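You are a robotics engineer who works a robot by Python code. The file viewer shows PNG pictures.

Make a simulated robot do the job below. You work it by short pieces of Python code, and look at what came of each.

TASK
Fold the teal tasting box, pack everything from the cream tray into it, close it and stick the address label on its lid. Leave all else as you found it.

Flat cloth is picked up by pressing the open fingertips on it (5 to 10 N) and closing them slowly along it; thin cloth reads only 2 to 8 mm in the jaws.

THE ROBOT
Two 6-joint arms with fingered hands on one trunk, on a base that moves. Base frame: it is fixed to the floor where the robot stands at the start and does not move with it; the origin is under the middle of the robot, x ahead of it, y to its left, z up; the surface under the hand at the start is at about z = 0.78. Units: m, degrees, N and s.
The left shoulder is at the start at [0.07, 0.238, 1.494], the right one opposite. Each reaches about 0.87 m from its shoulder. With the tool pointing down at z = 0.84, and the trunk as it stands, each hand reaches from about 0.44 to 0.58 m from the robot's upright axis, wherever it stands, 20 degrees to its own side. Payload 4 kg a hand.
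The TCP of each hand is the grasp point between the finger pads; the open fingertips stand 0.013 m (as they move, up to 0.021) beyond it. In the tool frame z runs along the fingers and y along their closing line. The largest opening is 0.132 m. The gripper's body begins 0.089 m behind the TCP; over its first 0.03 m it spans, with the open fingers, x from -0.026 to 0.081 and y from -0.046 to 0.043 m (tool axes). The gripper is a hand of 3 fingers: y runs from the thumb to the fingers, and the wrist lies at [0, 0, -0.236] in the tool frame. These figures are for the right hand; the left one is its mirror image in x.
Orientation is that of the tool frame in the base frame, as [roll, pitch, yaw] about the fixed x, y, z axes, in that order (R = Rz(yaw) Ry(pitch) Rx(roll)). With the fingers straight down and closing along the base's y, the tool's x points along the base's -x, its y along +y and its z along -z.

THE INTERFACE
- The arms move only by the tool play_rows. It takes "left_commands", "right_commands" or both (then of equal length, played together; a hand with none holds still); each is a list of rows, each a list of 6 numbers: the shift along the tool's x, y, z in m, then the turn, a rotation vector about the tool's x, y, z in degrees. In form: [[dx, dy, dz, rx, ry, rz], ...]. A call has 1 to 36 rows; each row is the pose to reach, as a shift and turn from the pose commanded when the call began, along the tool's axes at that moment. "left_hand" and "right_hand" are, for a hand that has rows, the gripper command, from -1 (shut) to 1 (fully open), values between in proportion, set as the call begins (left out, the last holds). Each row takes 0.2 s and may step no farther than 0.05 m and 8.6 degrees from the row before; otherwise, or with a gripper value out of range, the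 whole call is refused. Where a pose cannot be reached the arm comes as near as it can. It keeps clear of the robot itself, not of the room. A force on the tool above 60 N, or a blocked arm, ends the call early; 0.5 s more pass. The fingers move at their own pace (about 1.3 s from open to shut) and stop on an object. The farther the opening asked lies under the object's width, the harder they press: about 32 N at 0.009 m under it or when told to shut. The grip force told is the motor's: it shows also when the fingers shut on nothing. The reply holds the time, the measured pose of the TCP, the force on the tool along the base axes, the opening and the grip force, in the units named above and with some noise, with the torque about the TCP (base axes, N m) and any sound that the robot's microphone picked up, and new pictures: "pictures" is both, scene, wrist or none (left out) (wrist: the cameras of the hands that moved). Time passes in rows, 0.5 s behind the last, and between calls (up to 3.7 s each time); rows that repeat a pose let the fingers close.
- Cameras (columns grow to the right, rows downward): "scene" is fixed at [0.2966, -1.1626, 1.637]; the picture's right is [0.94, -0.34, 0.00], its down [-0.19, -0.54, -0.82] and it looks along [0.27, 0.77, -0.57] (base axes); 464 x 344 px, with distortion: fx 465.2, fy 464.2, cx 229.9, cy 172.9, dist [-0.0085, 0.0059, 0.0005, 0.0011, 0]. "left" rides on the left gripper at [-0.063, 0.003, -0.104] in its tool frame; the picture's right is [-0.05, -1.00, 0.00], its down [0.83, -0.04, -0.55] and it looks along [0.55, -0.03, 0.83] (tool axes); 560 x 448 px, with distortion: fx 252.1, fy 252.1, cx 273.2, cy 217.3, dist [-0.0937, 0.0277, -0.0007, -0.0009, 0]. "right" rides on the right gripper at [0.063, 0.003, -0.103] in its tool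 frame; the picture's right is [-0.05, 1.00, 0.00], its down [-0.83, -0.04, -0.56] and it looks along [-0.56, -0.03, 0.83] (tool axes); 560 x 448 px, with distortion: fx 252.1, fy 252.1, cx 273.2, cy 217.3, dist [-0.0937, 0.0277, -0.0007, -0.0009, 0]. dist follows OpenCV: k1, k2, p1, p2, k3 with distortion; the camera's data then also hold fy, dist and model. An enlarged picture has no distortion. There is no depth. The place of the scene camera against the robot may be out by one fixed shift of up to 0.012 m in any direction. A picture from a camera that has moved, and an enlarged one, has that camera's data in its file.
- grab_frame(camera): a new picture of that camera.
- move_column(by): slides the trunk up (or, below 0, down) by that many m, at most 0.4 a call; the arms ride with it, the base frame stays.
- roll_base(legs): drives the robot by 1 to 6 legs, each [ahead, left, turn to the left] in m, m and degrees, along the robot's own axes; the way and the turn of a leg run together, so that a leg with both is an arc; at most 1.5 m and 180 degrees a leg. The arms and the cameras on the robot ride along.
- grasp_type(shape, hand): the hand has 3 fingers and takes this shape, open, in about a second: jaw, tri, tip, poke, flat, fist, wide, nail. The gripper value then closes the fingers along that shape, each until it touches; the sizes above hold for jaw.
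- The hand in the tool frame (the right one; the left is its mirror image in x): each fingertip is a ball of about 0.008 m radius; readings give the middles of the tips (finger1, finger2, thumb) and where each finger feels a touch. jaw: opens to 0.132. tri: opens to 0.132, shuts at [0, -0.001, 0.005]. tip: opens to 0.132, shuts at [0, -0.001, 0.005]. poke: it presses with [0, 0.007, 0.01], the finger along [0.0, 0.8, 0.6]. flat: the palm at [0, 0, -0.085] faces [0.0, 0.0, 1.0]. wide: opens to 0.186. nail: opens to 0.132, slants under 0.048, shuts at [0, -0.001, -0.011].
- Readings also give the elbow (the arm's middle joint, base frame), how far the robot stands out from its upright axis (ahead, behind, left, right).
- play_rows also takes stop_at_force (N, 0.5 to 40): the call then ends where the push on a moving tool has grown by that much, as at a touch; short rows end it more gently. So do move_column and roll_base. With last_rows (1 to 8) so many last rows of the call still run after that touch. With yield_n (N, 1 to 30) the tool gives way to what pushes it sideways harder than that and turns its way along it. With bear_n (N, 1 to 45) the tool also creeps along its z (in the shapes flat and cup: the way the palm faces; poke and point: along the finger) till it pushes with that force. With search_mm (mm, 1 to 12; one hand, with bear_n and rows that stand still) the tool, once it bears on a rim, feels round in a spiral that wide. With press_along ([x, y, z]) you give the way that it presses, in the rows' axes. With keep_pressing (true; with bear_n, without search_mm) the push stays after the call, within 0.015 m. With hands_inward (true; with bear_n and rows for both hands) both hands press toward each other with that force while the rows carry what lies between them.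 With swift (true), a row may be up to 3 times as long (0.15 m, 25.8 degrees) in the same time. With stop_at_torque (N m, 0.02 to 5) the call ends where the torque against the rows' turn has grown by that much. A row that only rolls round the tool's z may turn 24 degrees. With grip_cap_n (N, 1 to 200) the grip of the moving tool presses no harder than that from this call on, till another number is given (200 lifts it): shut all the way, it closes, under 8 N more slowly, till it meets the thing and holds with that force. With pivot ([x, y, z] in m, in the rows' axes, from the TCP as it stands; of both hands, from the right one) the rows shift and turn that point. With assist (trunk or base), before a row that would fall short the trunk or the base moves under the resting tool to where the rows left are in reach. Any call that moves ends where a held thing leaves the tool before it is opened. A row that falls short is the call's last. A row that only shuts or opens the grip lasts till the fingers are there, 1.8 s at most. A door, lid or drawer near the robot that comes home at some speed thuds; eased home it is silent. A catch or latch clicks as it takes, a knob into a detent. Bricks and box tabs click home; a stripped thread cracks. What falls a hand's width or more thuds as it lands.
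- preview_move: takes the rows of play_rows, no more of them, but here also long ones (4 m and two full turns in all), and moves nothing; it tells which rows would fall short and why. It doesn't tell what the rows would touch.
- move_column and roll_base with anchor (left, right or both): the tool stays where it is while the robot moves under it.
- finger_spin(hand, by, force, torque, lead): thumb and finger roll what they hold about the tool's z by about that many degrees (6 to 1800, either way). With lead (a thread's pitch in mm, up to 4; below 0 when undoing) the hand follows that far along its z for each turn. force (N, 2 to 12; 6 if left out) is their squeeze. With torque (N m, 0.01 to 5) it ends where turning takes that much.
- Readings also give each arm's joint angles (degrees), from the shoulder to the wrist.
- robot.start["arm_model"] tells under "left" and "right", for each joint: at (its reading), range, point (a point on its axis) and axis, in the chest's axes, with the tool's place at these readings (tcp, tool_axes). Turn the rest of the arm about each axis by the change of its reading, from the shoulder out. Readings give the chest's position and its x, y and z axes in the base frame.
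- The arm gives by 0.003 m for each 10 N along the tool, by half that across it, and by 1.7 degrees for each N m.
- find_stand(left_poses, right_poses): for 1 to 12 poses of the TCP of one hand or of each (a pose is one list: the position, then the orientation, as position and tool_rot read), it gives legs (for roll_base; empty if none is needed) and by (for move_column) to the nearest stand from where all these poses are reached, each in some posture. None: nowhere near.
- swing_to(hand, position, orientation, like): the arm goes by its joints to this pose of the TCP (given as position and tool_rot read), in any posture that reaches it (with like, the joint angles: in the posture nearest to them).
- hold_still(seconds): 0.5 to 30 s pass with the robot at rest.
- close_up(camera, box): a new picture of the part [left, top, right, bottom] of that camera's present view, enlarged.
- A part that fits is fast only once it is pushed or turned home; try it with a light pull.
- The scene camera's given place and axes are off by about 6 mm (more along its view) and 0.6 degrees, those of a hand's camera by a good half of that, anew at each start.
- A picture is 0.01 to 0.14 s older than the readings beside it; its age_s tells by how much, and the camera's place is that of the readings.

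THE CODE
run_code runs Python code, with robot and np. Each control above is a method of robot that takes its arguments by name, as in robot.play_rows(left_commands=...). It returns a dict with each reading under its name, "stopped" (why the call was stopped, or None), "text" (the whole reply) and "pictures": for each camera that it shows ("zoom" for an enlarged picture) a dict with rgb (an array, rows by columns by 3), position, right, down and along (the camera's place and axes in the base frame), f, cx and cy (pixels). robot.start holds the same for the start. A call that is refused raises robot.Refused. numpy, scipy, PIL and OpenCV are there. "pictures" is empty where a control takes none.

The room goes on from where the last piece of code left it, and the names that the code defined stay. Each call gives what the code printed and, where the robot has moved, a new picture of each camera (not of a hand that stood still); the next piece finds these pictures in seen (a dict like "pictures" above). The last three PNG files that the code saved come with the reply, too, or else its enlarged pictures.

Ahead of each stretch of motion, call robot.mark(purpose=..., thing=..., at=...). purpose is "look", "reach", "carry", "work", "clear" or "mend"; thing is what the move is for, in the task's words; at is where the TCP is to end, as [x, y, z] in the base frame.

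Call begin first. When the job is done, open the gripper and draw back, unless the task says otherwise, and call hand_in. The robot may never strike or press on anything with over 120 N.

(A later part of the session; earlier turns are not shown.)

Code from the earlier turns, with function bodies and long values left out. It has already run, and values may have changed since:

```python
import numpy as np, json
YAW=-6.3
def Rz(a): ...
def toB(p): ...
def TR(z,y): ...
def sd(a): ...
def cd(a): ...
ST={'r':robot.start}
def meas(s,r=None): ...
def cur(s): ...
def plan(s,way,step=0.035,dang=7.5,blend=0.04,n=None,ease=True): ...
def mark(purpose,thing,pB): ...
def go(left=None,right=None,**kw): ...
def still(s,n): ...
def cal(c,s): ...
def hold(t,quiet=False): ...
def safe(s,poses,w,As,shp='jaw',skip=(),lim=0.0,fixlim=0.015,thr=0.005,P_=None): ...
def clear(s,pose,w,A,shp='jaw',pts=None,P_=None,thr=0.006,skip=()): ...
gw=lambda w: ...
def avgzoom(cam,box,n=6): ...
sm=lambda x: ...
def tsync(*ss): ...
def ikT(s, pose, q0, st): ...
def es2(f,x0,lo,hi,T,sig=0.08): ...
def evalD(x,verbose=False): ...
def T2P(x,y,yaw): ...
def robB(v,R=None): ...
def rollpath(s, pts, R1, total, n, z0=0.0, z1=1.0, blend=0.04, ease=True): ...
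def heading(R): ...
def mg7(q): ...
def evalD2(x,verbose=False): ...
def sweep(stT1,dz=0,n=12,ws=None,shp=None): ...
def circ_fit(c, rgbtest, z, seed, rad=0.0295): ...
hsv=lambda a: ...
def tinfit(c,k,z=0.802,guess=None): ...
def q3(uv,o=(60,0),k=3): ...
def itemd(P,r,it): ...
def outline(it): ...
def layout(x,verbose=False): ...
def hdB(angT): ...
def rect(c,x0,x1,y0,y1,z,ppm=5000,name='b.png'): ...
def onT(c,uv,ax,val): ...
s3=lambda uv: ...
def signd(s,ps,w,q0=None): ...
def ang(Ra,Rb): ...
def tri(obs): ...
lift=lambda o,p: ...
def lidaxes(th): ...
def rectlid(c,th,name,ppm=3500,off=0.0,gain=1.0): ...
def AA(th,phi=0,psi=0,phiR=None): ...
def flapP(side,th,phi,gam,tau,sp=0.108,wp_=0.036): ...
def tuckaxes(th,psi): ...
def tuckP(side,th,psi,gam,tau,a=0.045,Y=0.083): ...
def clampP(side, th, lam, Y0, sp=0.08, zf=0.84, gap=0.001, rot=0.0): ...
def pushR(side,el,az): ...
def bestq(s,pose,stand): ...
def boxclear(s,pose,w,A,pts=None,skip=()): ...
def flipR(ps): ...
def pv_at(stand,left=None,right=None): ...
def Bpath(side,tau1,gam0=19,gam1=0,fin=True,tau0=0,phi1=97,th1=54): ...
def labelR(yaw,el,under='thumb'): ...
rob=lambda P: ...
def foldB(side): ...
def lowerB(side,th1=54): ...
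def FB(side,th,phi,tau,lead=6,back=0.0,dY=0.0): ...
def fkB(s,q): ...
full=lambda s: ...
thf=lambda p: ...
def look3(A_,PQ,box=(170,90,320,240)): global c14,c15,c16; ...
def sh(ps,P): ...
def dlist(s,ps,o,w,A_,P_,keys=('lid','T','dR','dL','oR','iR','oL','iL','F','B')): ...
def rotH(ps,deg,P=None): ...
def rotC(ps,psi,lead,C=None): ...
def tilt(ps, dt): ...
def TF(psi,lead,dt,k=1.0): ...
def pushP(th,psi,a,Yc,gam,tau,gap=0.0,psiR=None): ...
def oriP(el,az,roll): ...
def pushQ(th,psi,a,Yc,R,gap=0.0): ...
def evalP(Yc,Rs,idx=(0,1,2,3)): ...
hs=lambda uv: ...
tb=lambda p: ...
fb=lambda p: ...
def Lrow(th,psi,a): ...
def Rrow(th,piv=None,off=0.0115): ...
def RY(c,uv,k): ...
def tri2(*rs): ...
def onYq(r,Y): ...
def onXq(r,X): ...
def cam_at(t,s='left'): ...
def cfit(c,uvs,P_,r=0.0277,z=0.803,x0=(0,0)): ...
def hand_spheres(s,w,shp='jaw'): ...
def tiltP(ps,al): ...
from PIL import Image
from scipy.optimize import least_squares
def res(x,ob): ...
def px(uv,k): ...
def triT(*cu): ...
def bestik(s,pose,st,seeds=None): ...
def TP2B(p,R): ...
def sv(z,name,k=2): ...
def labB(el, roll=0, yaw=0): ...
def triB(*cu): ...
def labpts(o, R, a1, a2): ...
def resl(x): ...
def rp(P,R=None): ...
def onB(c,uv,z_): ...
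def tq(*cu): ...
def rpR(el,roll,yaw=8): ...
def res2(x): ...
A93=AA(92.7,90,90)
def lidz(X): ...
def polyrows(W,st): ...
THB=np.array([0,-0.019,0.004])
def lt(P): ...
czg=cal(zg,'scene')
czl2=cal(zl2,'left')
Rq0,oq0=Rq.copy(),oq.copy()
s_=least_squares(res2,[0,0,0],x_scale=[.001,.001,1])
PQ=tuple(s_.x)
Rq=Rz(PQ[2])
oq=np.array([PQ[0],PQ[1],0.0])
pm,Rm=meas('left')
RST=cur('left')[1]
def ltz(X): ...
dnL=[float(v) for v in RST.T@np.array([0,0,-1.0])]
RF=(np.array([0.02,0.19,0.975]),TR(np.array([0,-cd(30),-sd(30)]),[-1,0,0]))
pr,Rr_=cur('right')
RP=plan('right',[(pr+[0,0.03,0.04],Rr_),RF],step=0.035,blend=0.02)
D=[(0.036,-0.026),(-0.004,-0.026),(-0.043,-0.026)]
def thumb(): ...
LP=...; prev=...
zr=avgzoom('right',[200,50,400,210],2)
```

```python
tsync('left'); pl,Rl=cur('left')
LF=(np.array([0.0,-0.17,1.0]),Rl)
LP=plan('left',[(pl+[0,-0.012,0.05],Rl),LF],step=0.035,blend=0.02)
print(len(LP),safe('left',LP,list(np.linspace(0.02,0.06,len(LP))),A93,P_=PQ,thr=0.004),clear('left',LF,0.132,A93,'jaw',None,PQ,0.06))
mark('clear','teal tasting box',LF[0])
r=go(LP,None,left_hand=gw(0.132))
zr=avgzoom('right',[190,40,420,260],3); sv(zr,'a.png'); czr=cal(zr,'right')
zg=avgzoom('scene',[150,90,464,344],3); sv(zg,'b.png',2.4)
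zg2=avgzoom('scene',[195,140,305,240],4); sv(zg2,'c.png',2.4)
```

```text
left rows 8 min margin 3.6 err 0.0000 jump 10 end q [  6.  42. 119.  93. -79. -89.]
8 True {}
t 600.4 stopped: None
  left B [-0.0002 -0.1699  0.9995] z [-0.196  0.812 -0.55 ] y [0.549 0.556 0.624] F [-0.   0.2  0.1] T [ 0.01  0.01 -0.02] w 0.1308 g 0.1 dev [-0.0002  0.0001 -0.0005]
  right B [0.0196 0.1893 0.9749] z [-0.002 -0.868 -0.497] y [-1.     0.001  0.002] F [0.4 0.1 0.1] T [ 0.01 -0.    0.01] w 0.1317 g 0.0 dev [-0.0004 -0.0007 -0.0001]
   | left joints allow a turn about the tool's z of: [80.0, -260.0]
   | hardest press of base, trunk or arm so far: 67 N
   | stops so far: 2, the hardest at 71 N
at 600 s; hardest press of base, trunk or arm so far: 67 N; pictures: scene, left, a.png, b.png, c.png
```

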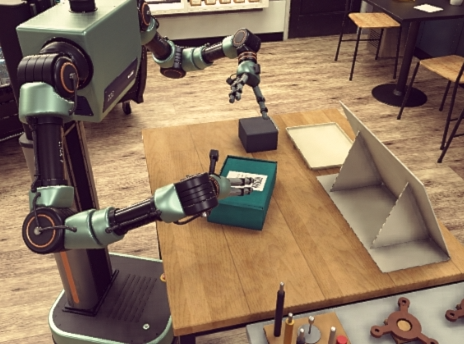

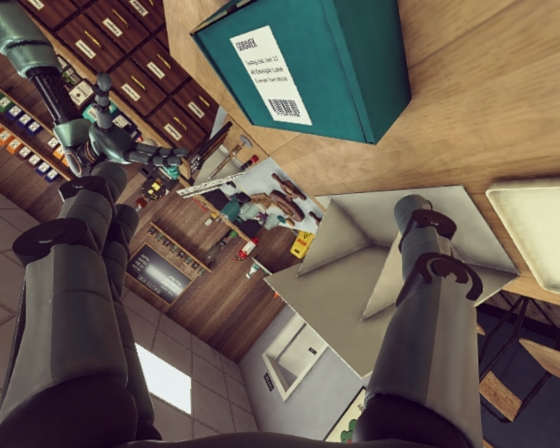

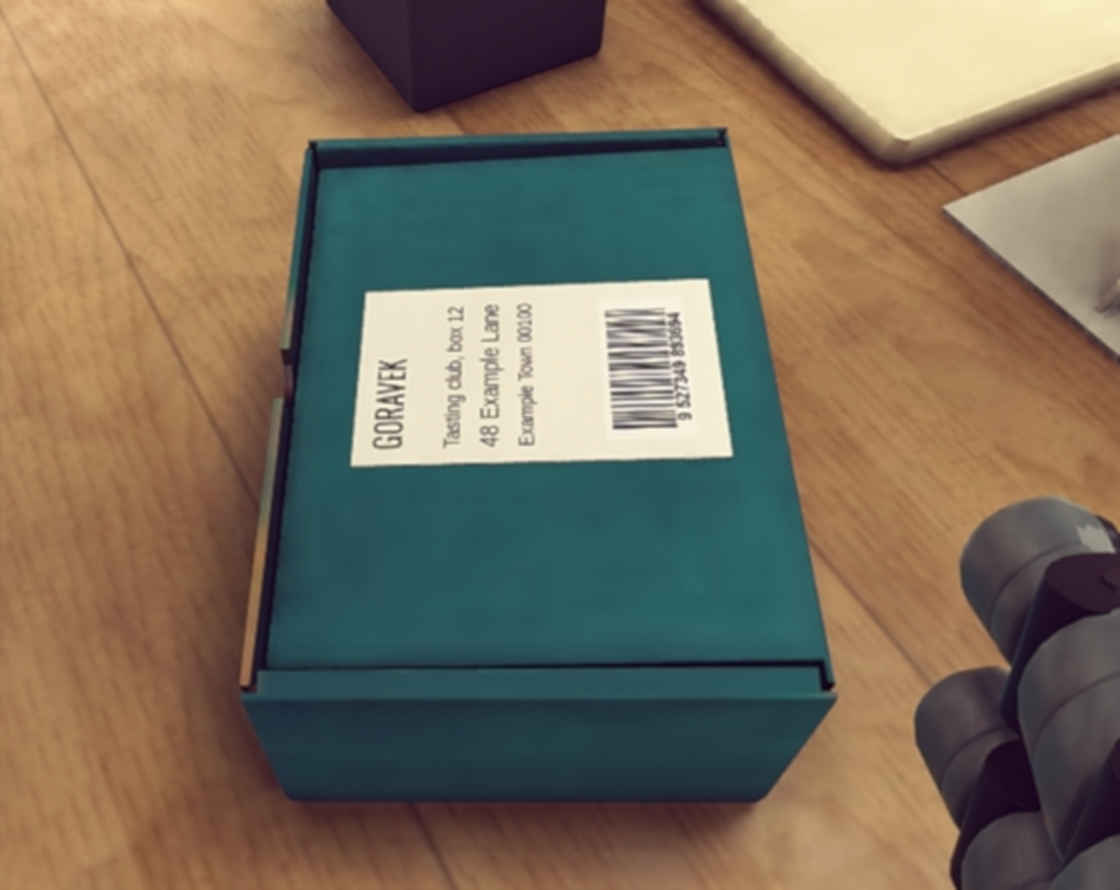

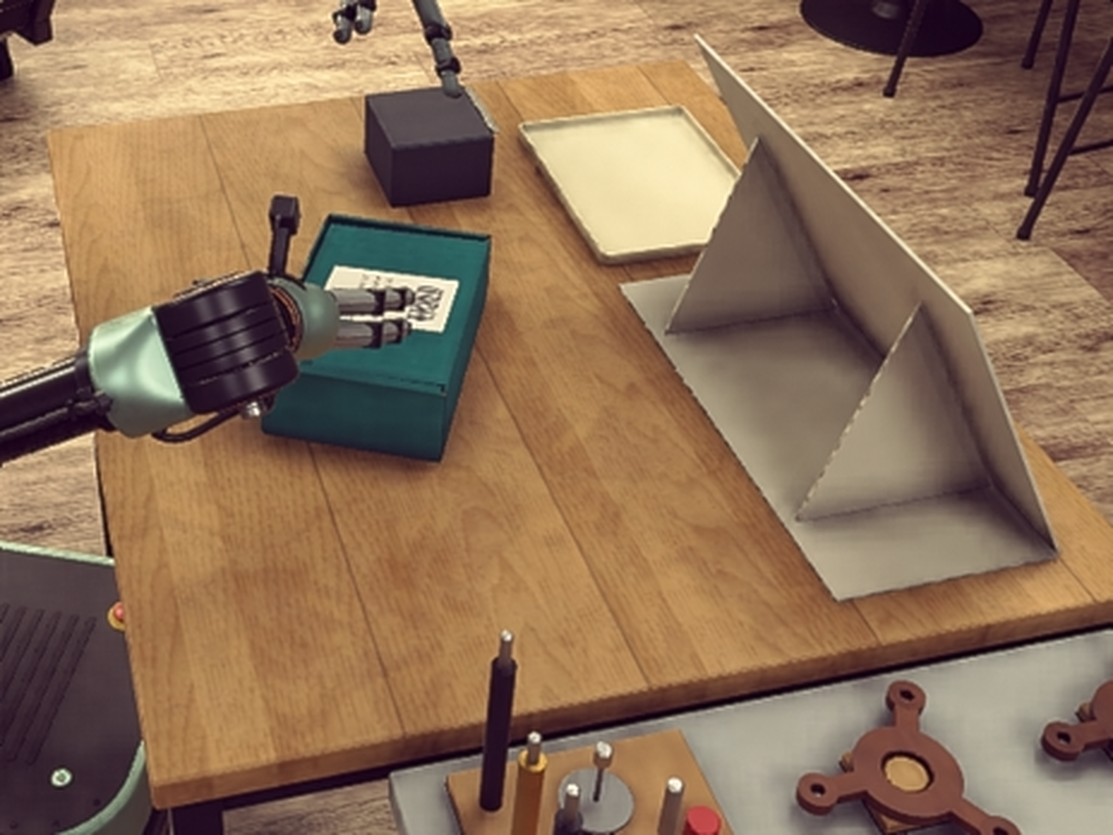

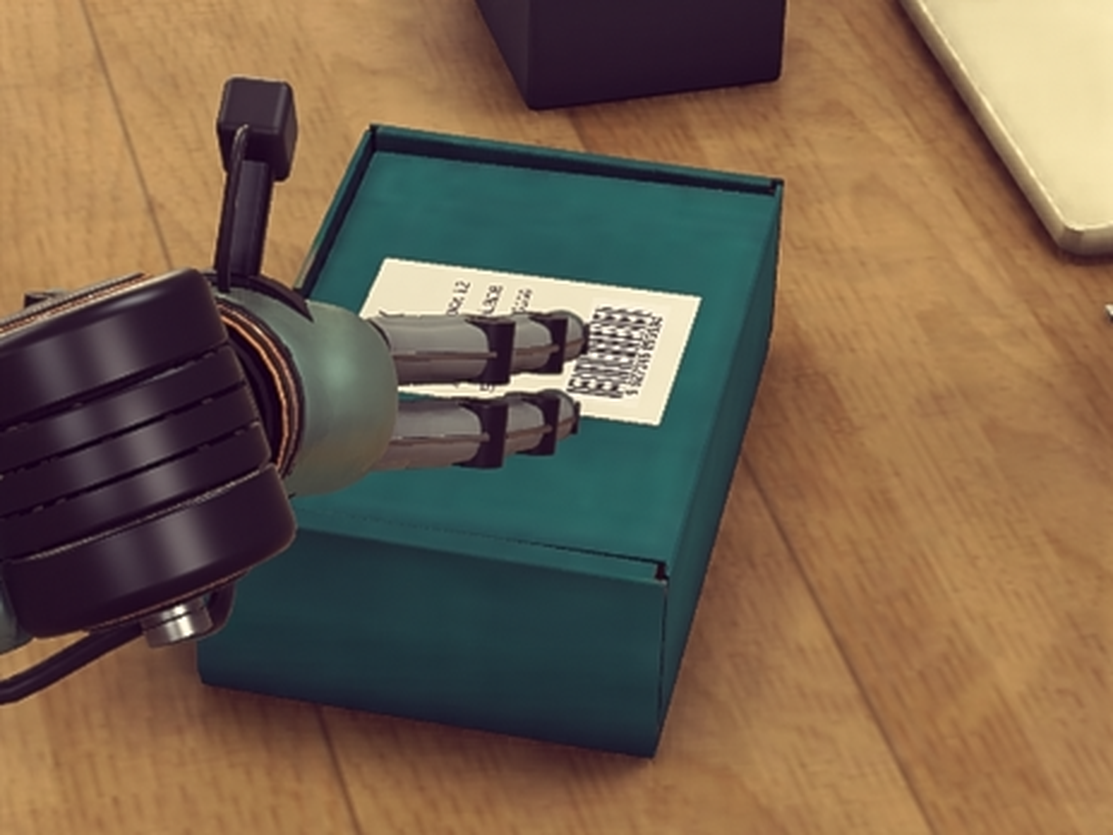

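```python
r=hold(8,quiet=True)
zr3=avgzoom('right',[190,40,420,260],3)
d=np.abs(zr3['rgb']-zr['rgb']).mean(2); print('change while waiting: mean %.1f, 99.9%% %.1f'%(d.mean(),np.percentile(d,99.9)))
s0=np.uint8(robot.start['pictures']['scene']['rgb']); s1=np.uint8(robot.grab_frame(camera='scene')['pictures']['scene']['rgb'])
I=Image.new('RGB',(1000,1500))
for i,s_im in enumerate((s0,s1)): I.paste(Image.fromarray(s_im).crop((130,94,464,344)).resize((1000,750),Image.LANCZOS),(0,750*i))
I.save('a.png')
zl=avgzoom('left',[170,0,430,190],3); sv(zl,'b.png'); sv(zr3,'c.png')
```

```text
change while waiting: mean 1.8, 99.9% 10.3
at 608 s; hardest press of base, trunk or arm so far: 67 N; pictures: scene, a.png, b.png, c.png
```

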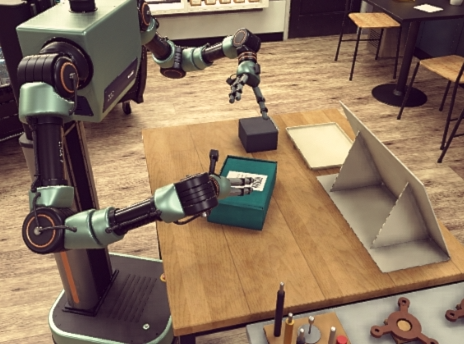

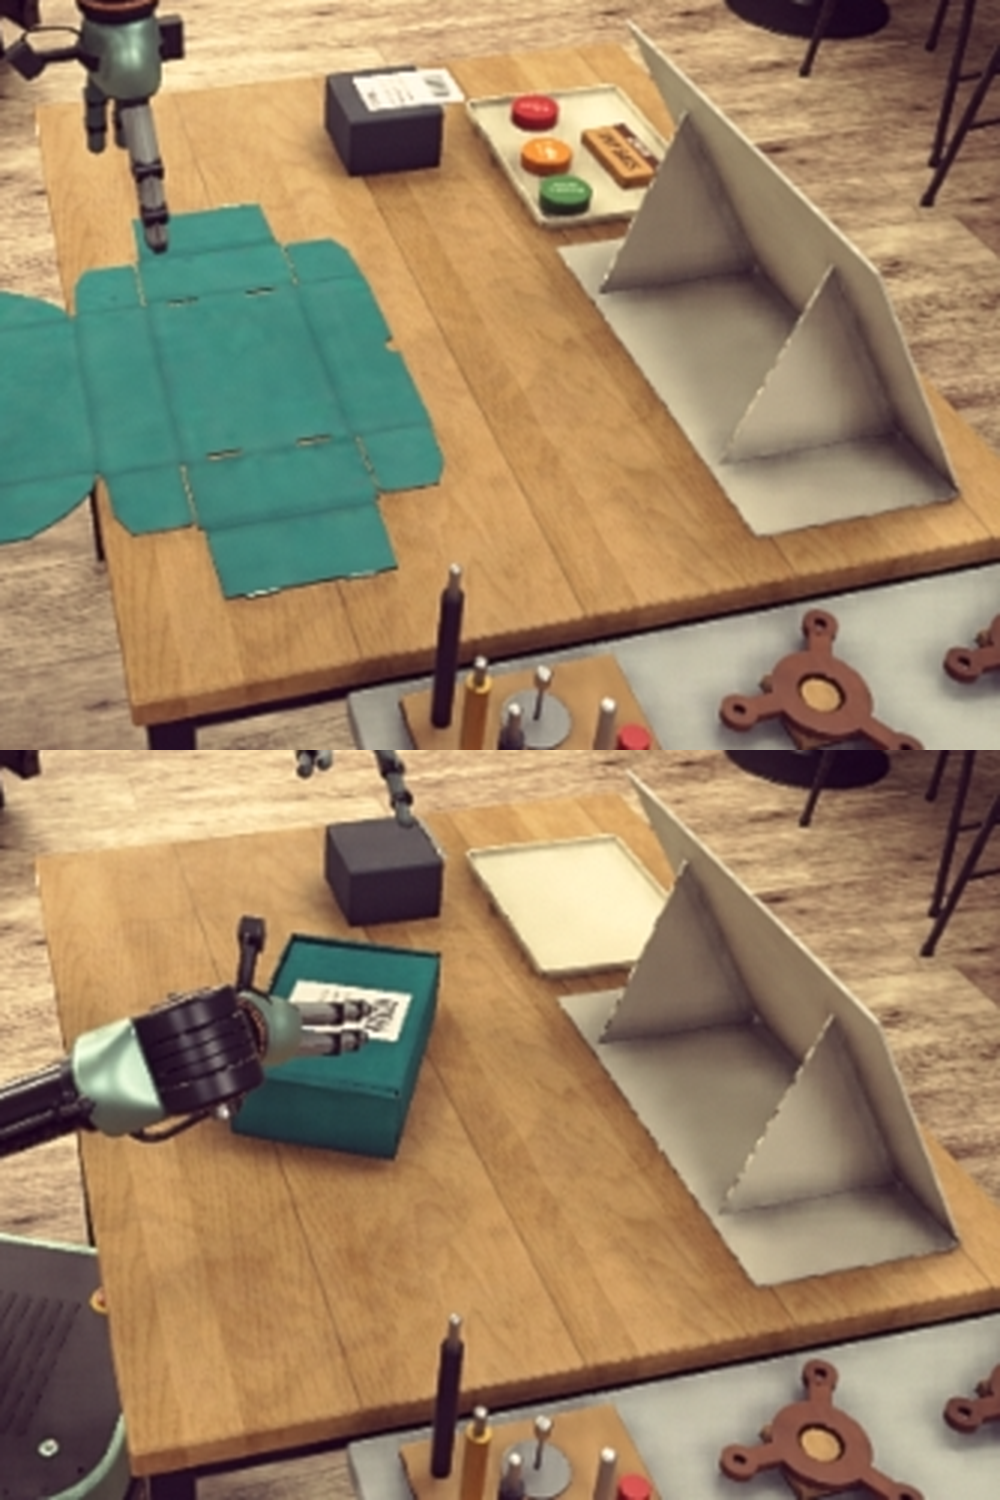

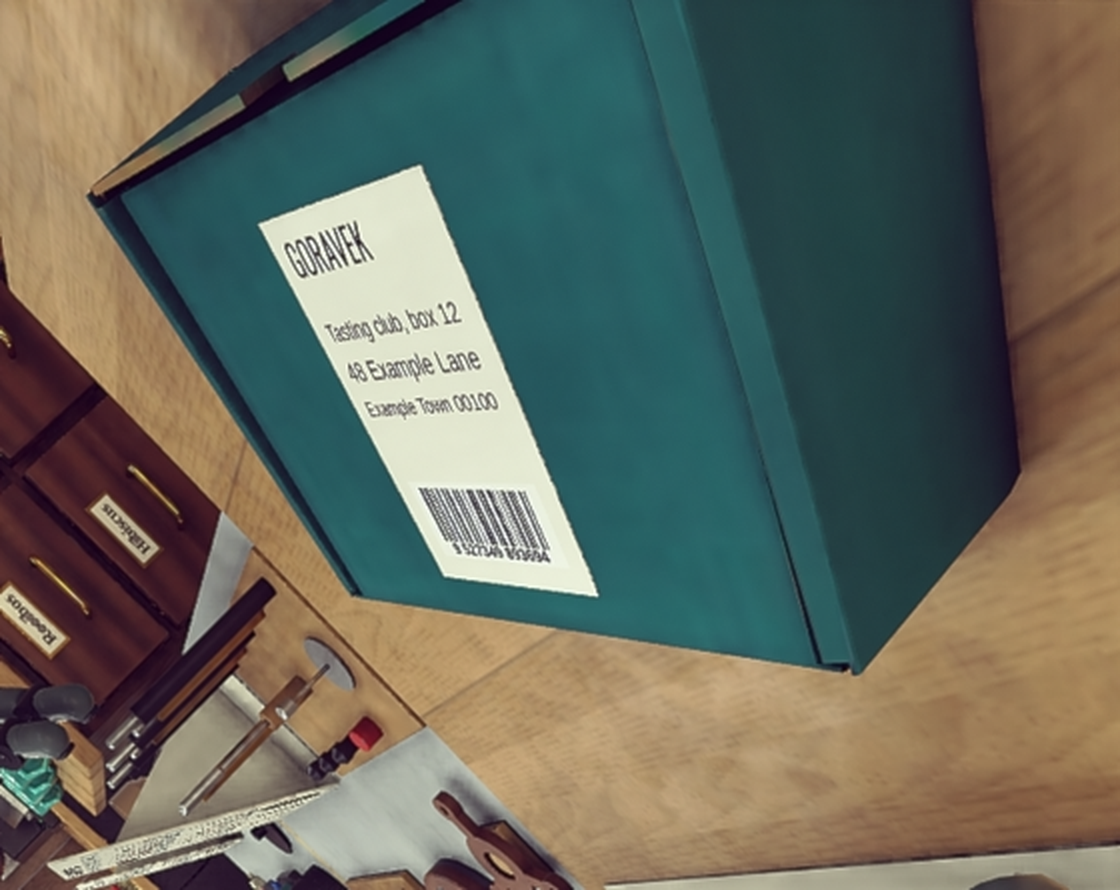

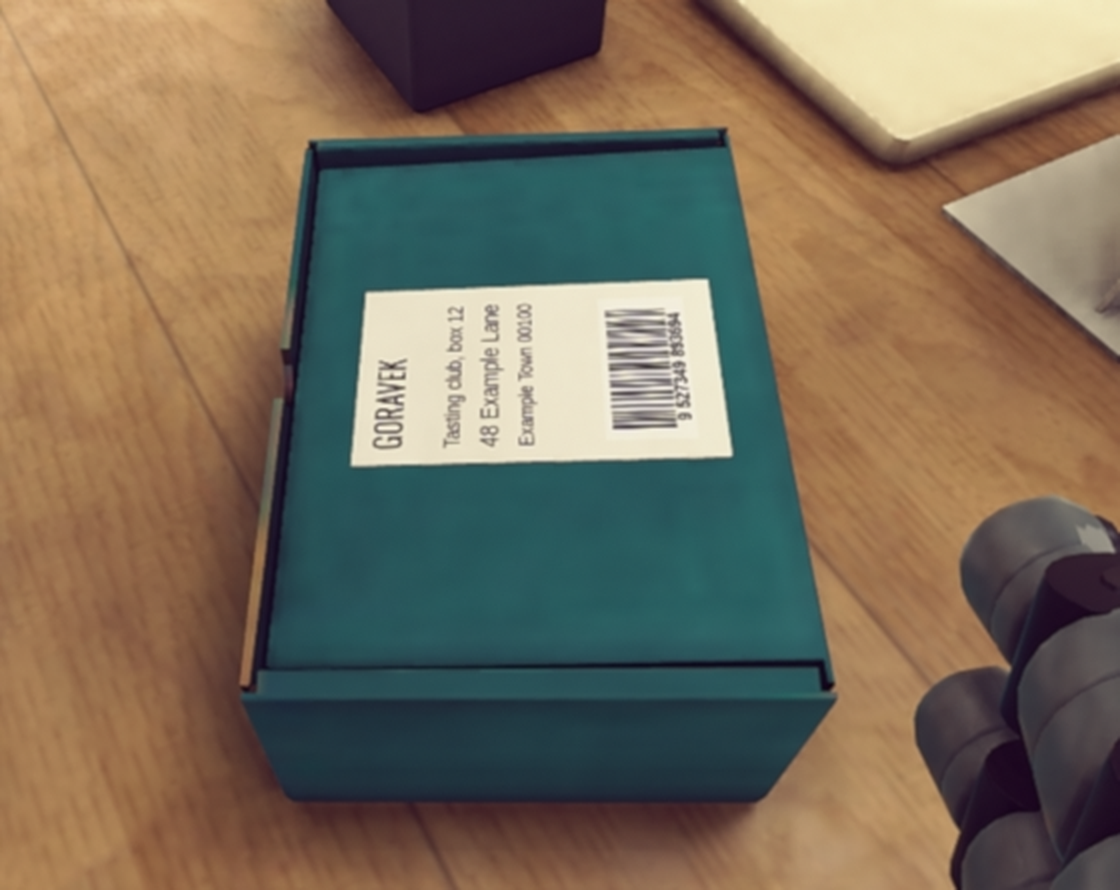

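Request:
hand_in()

```text
Handed in.
```

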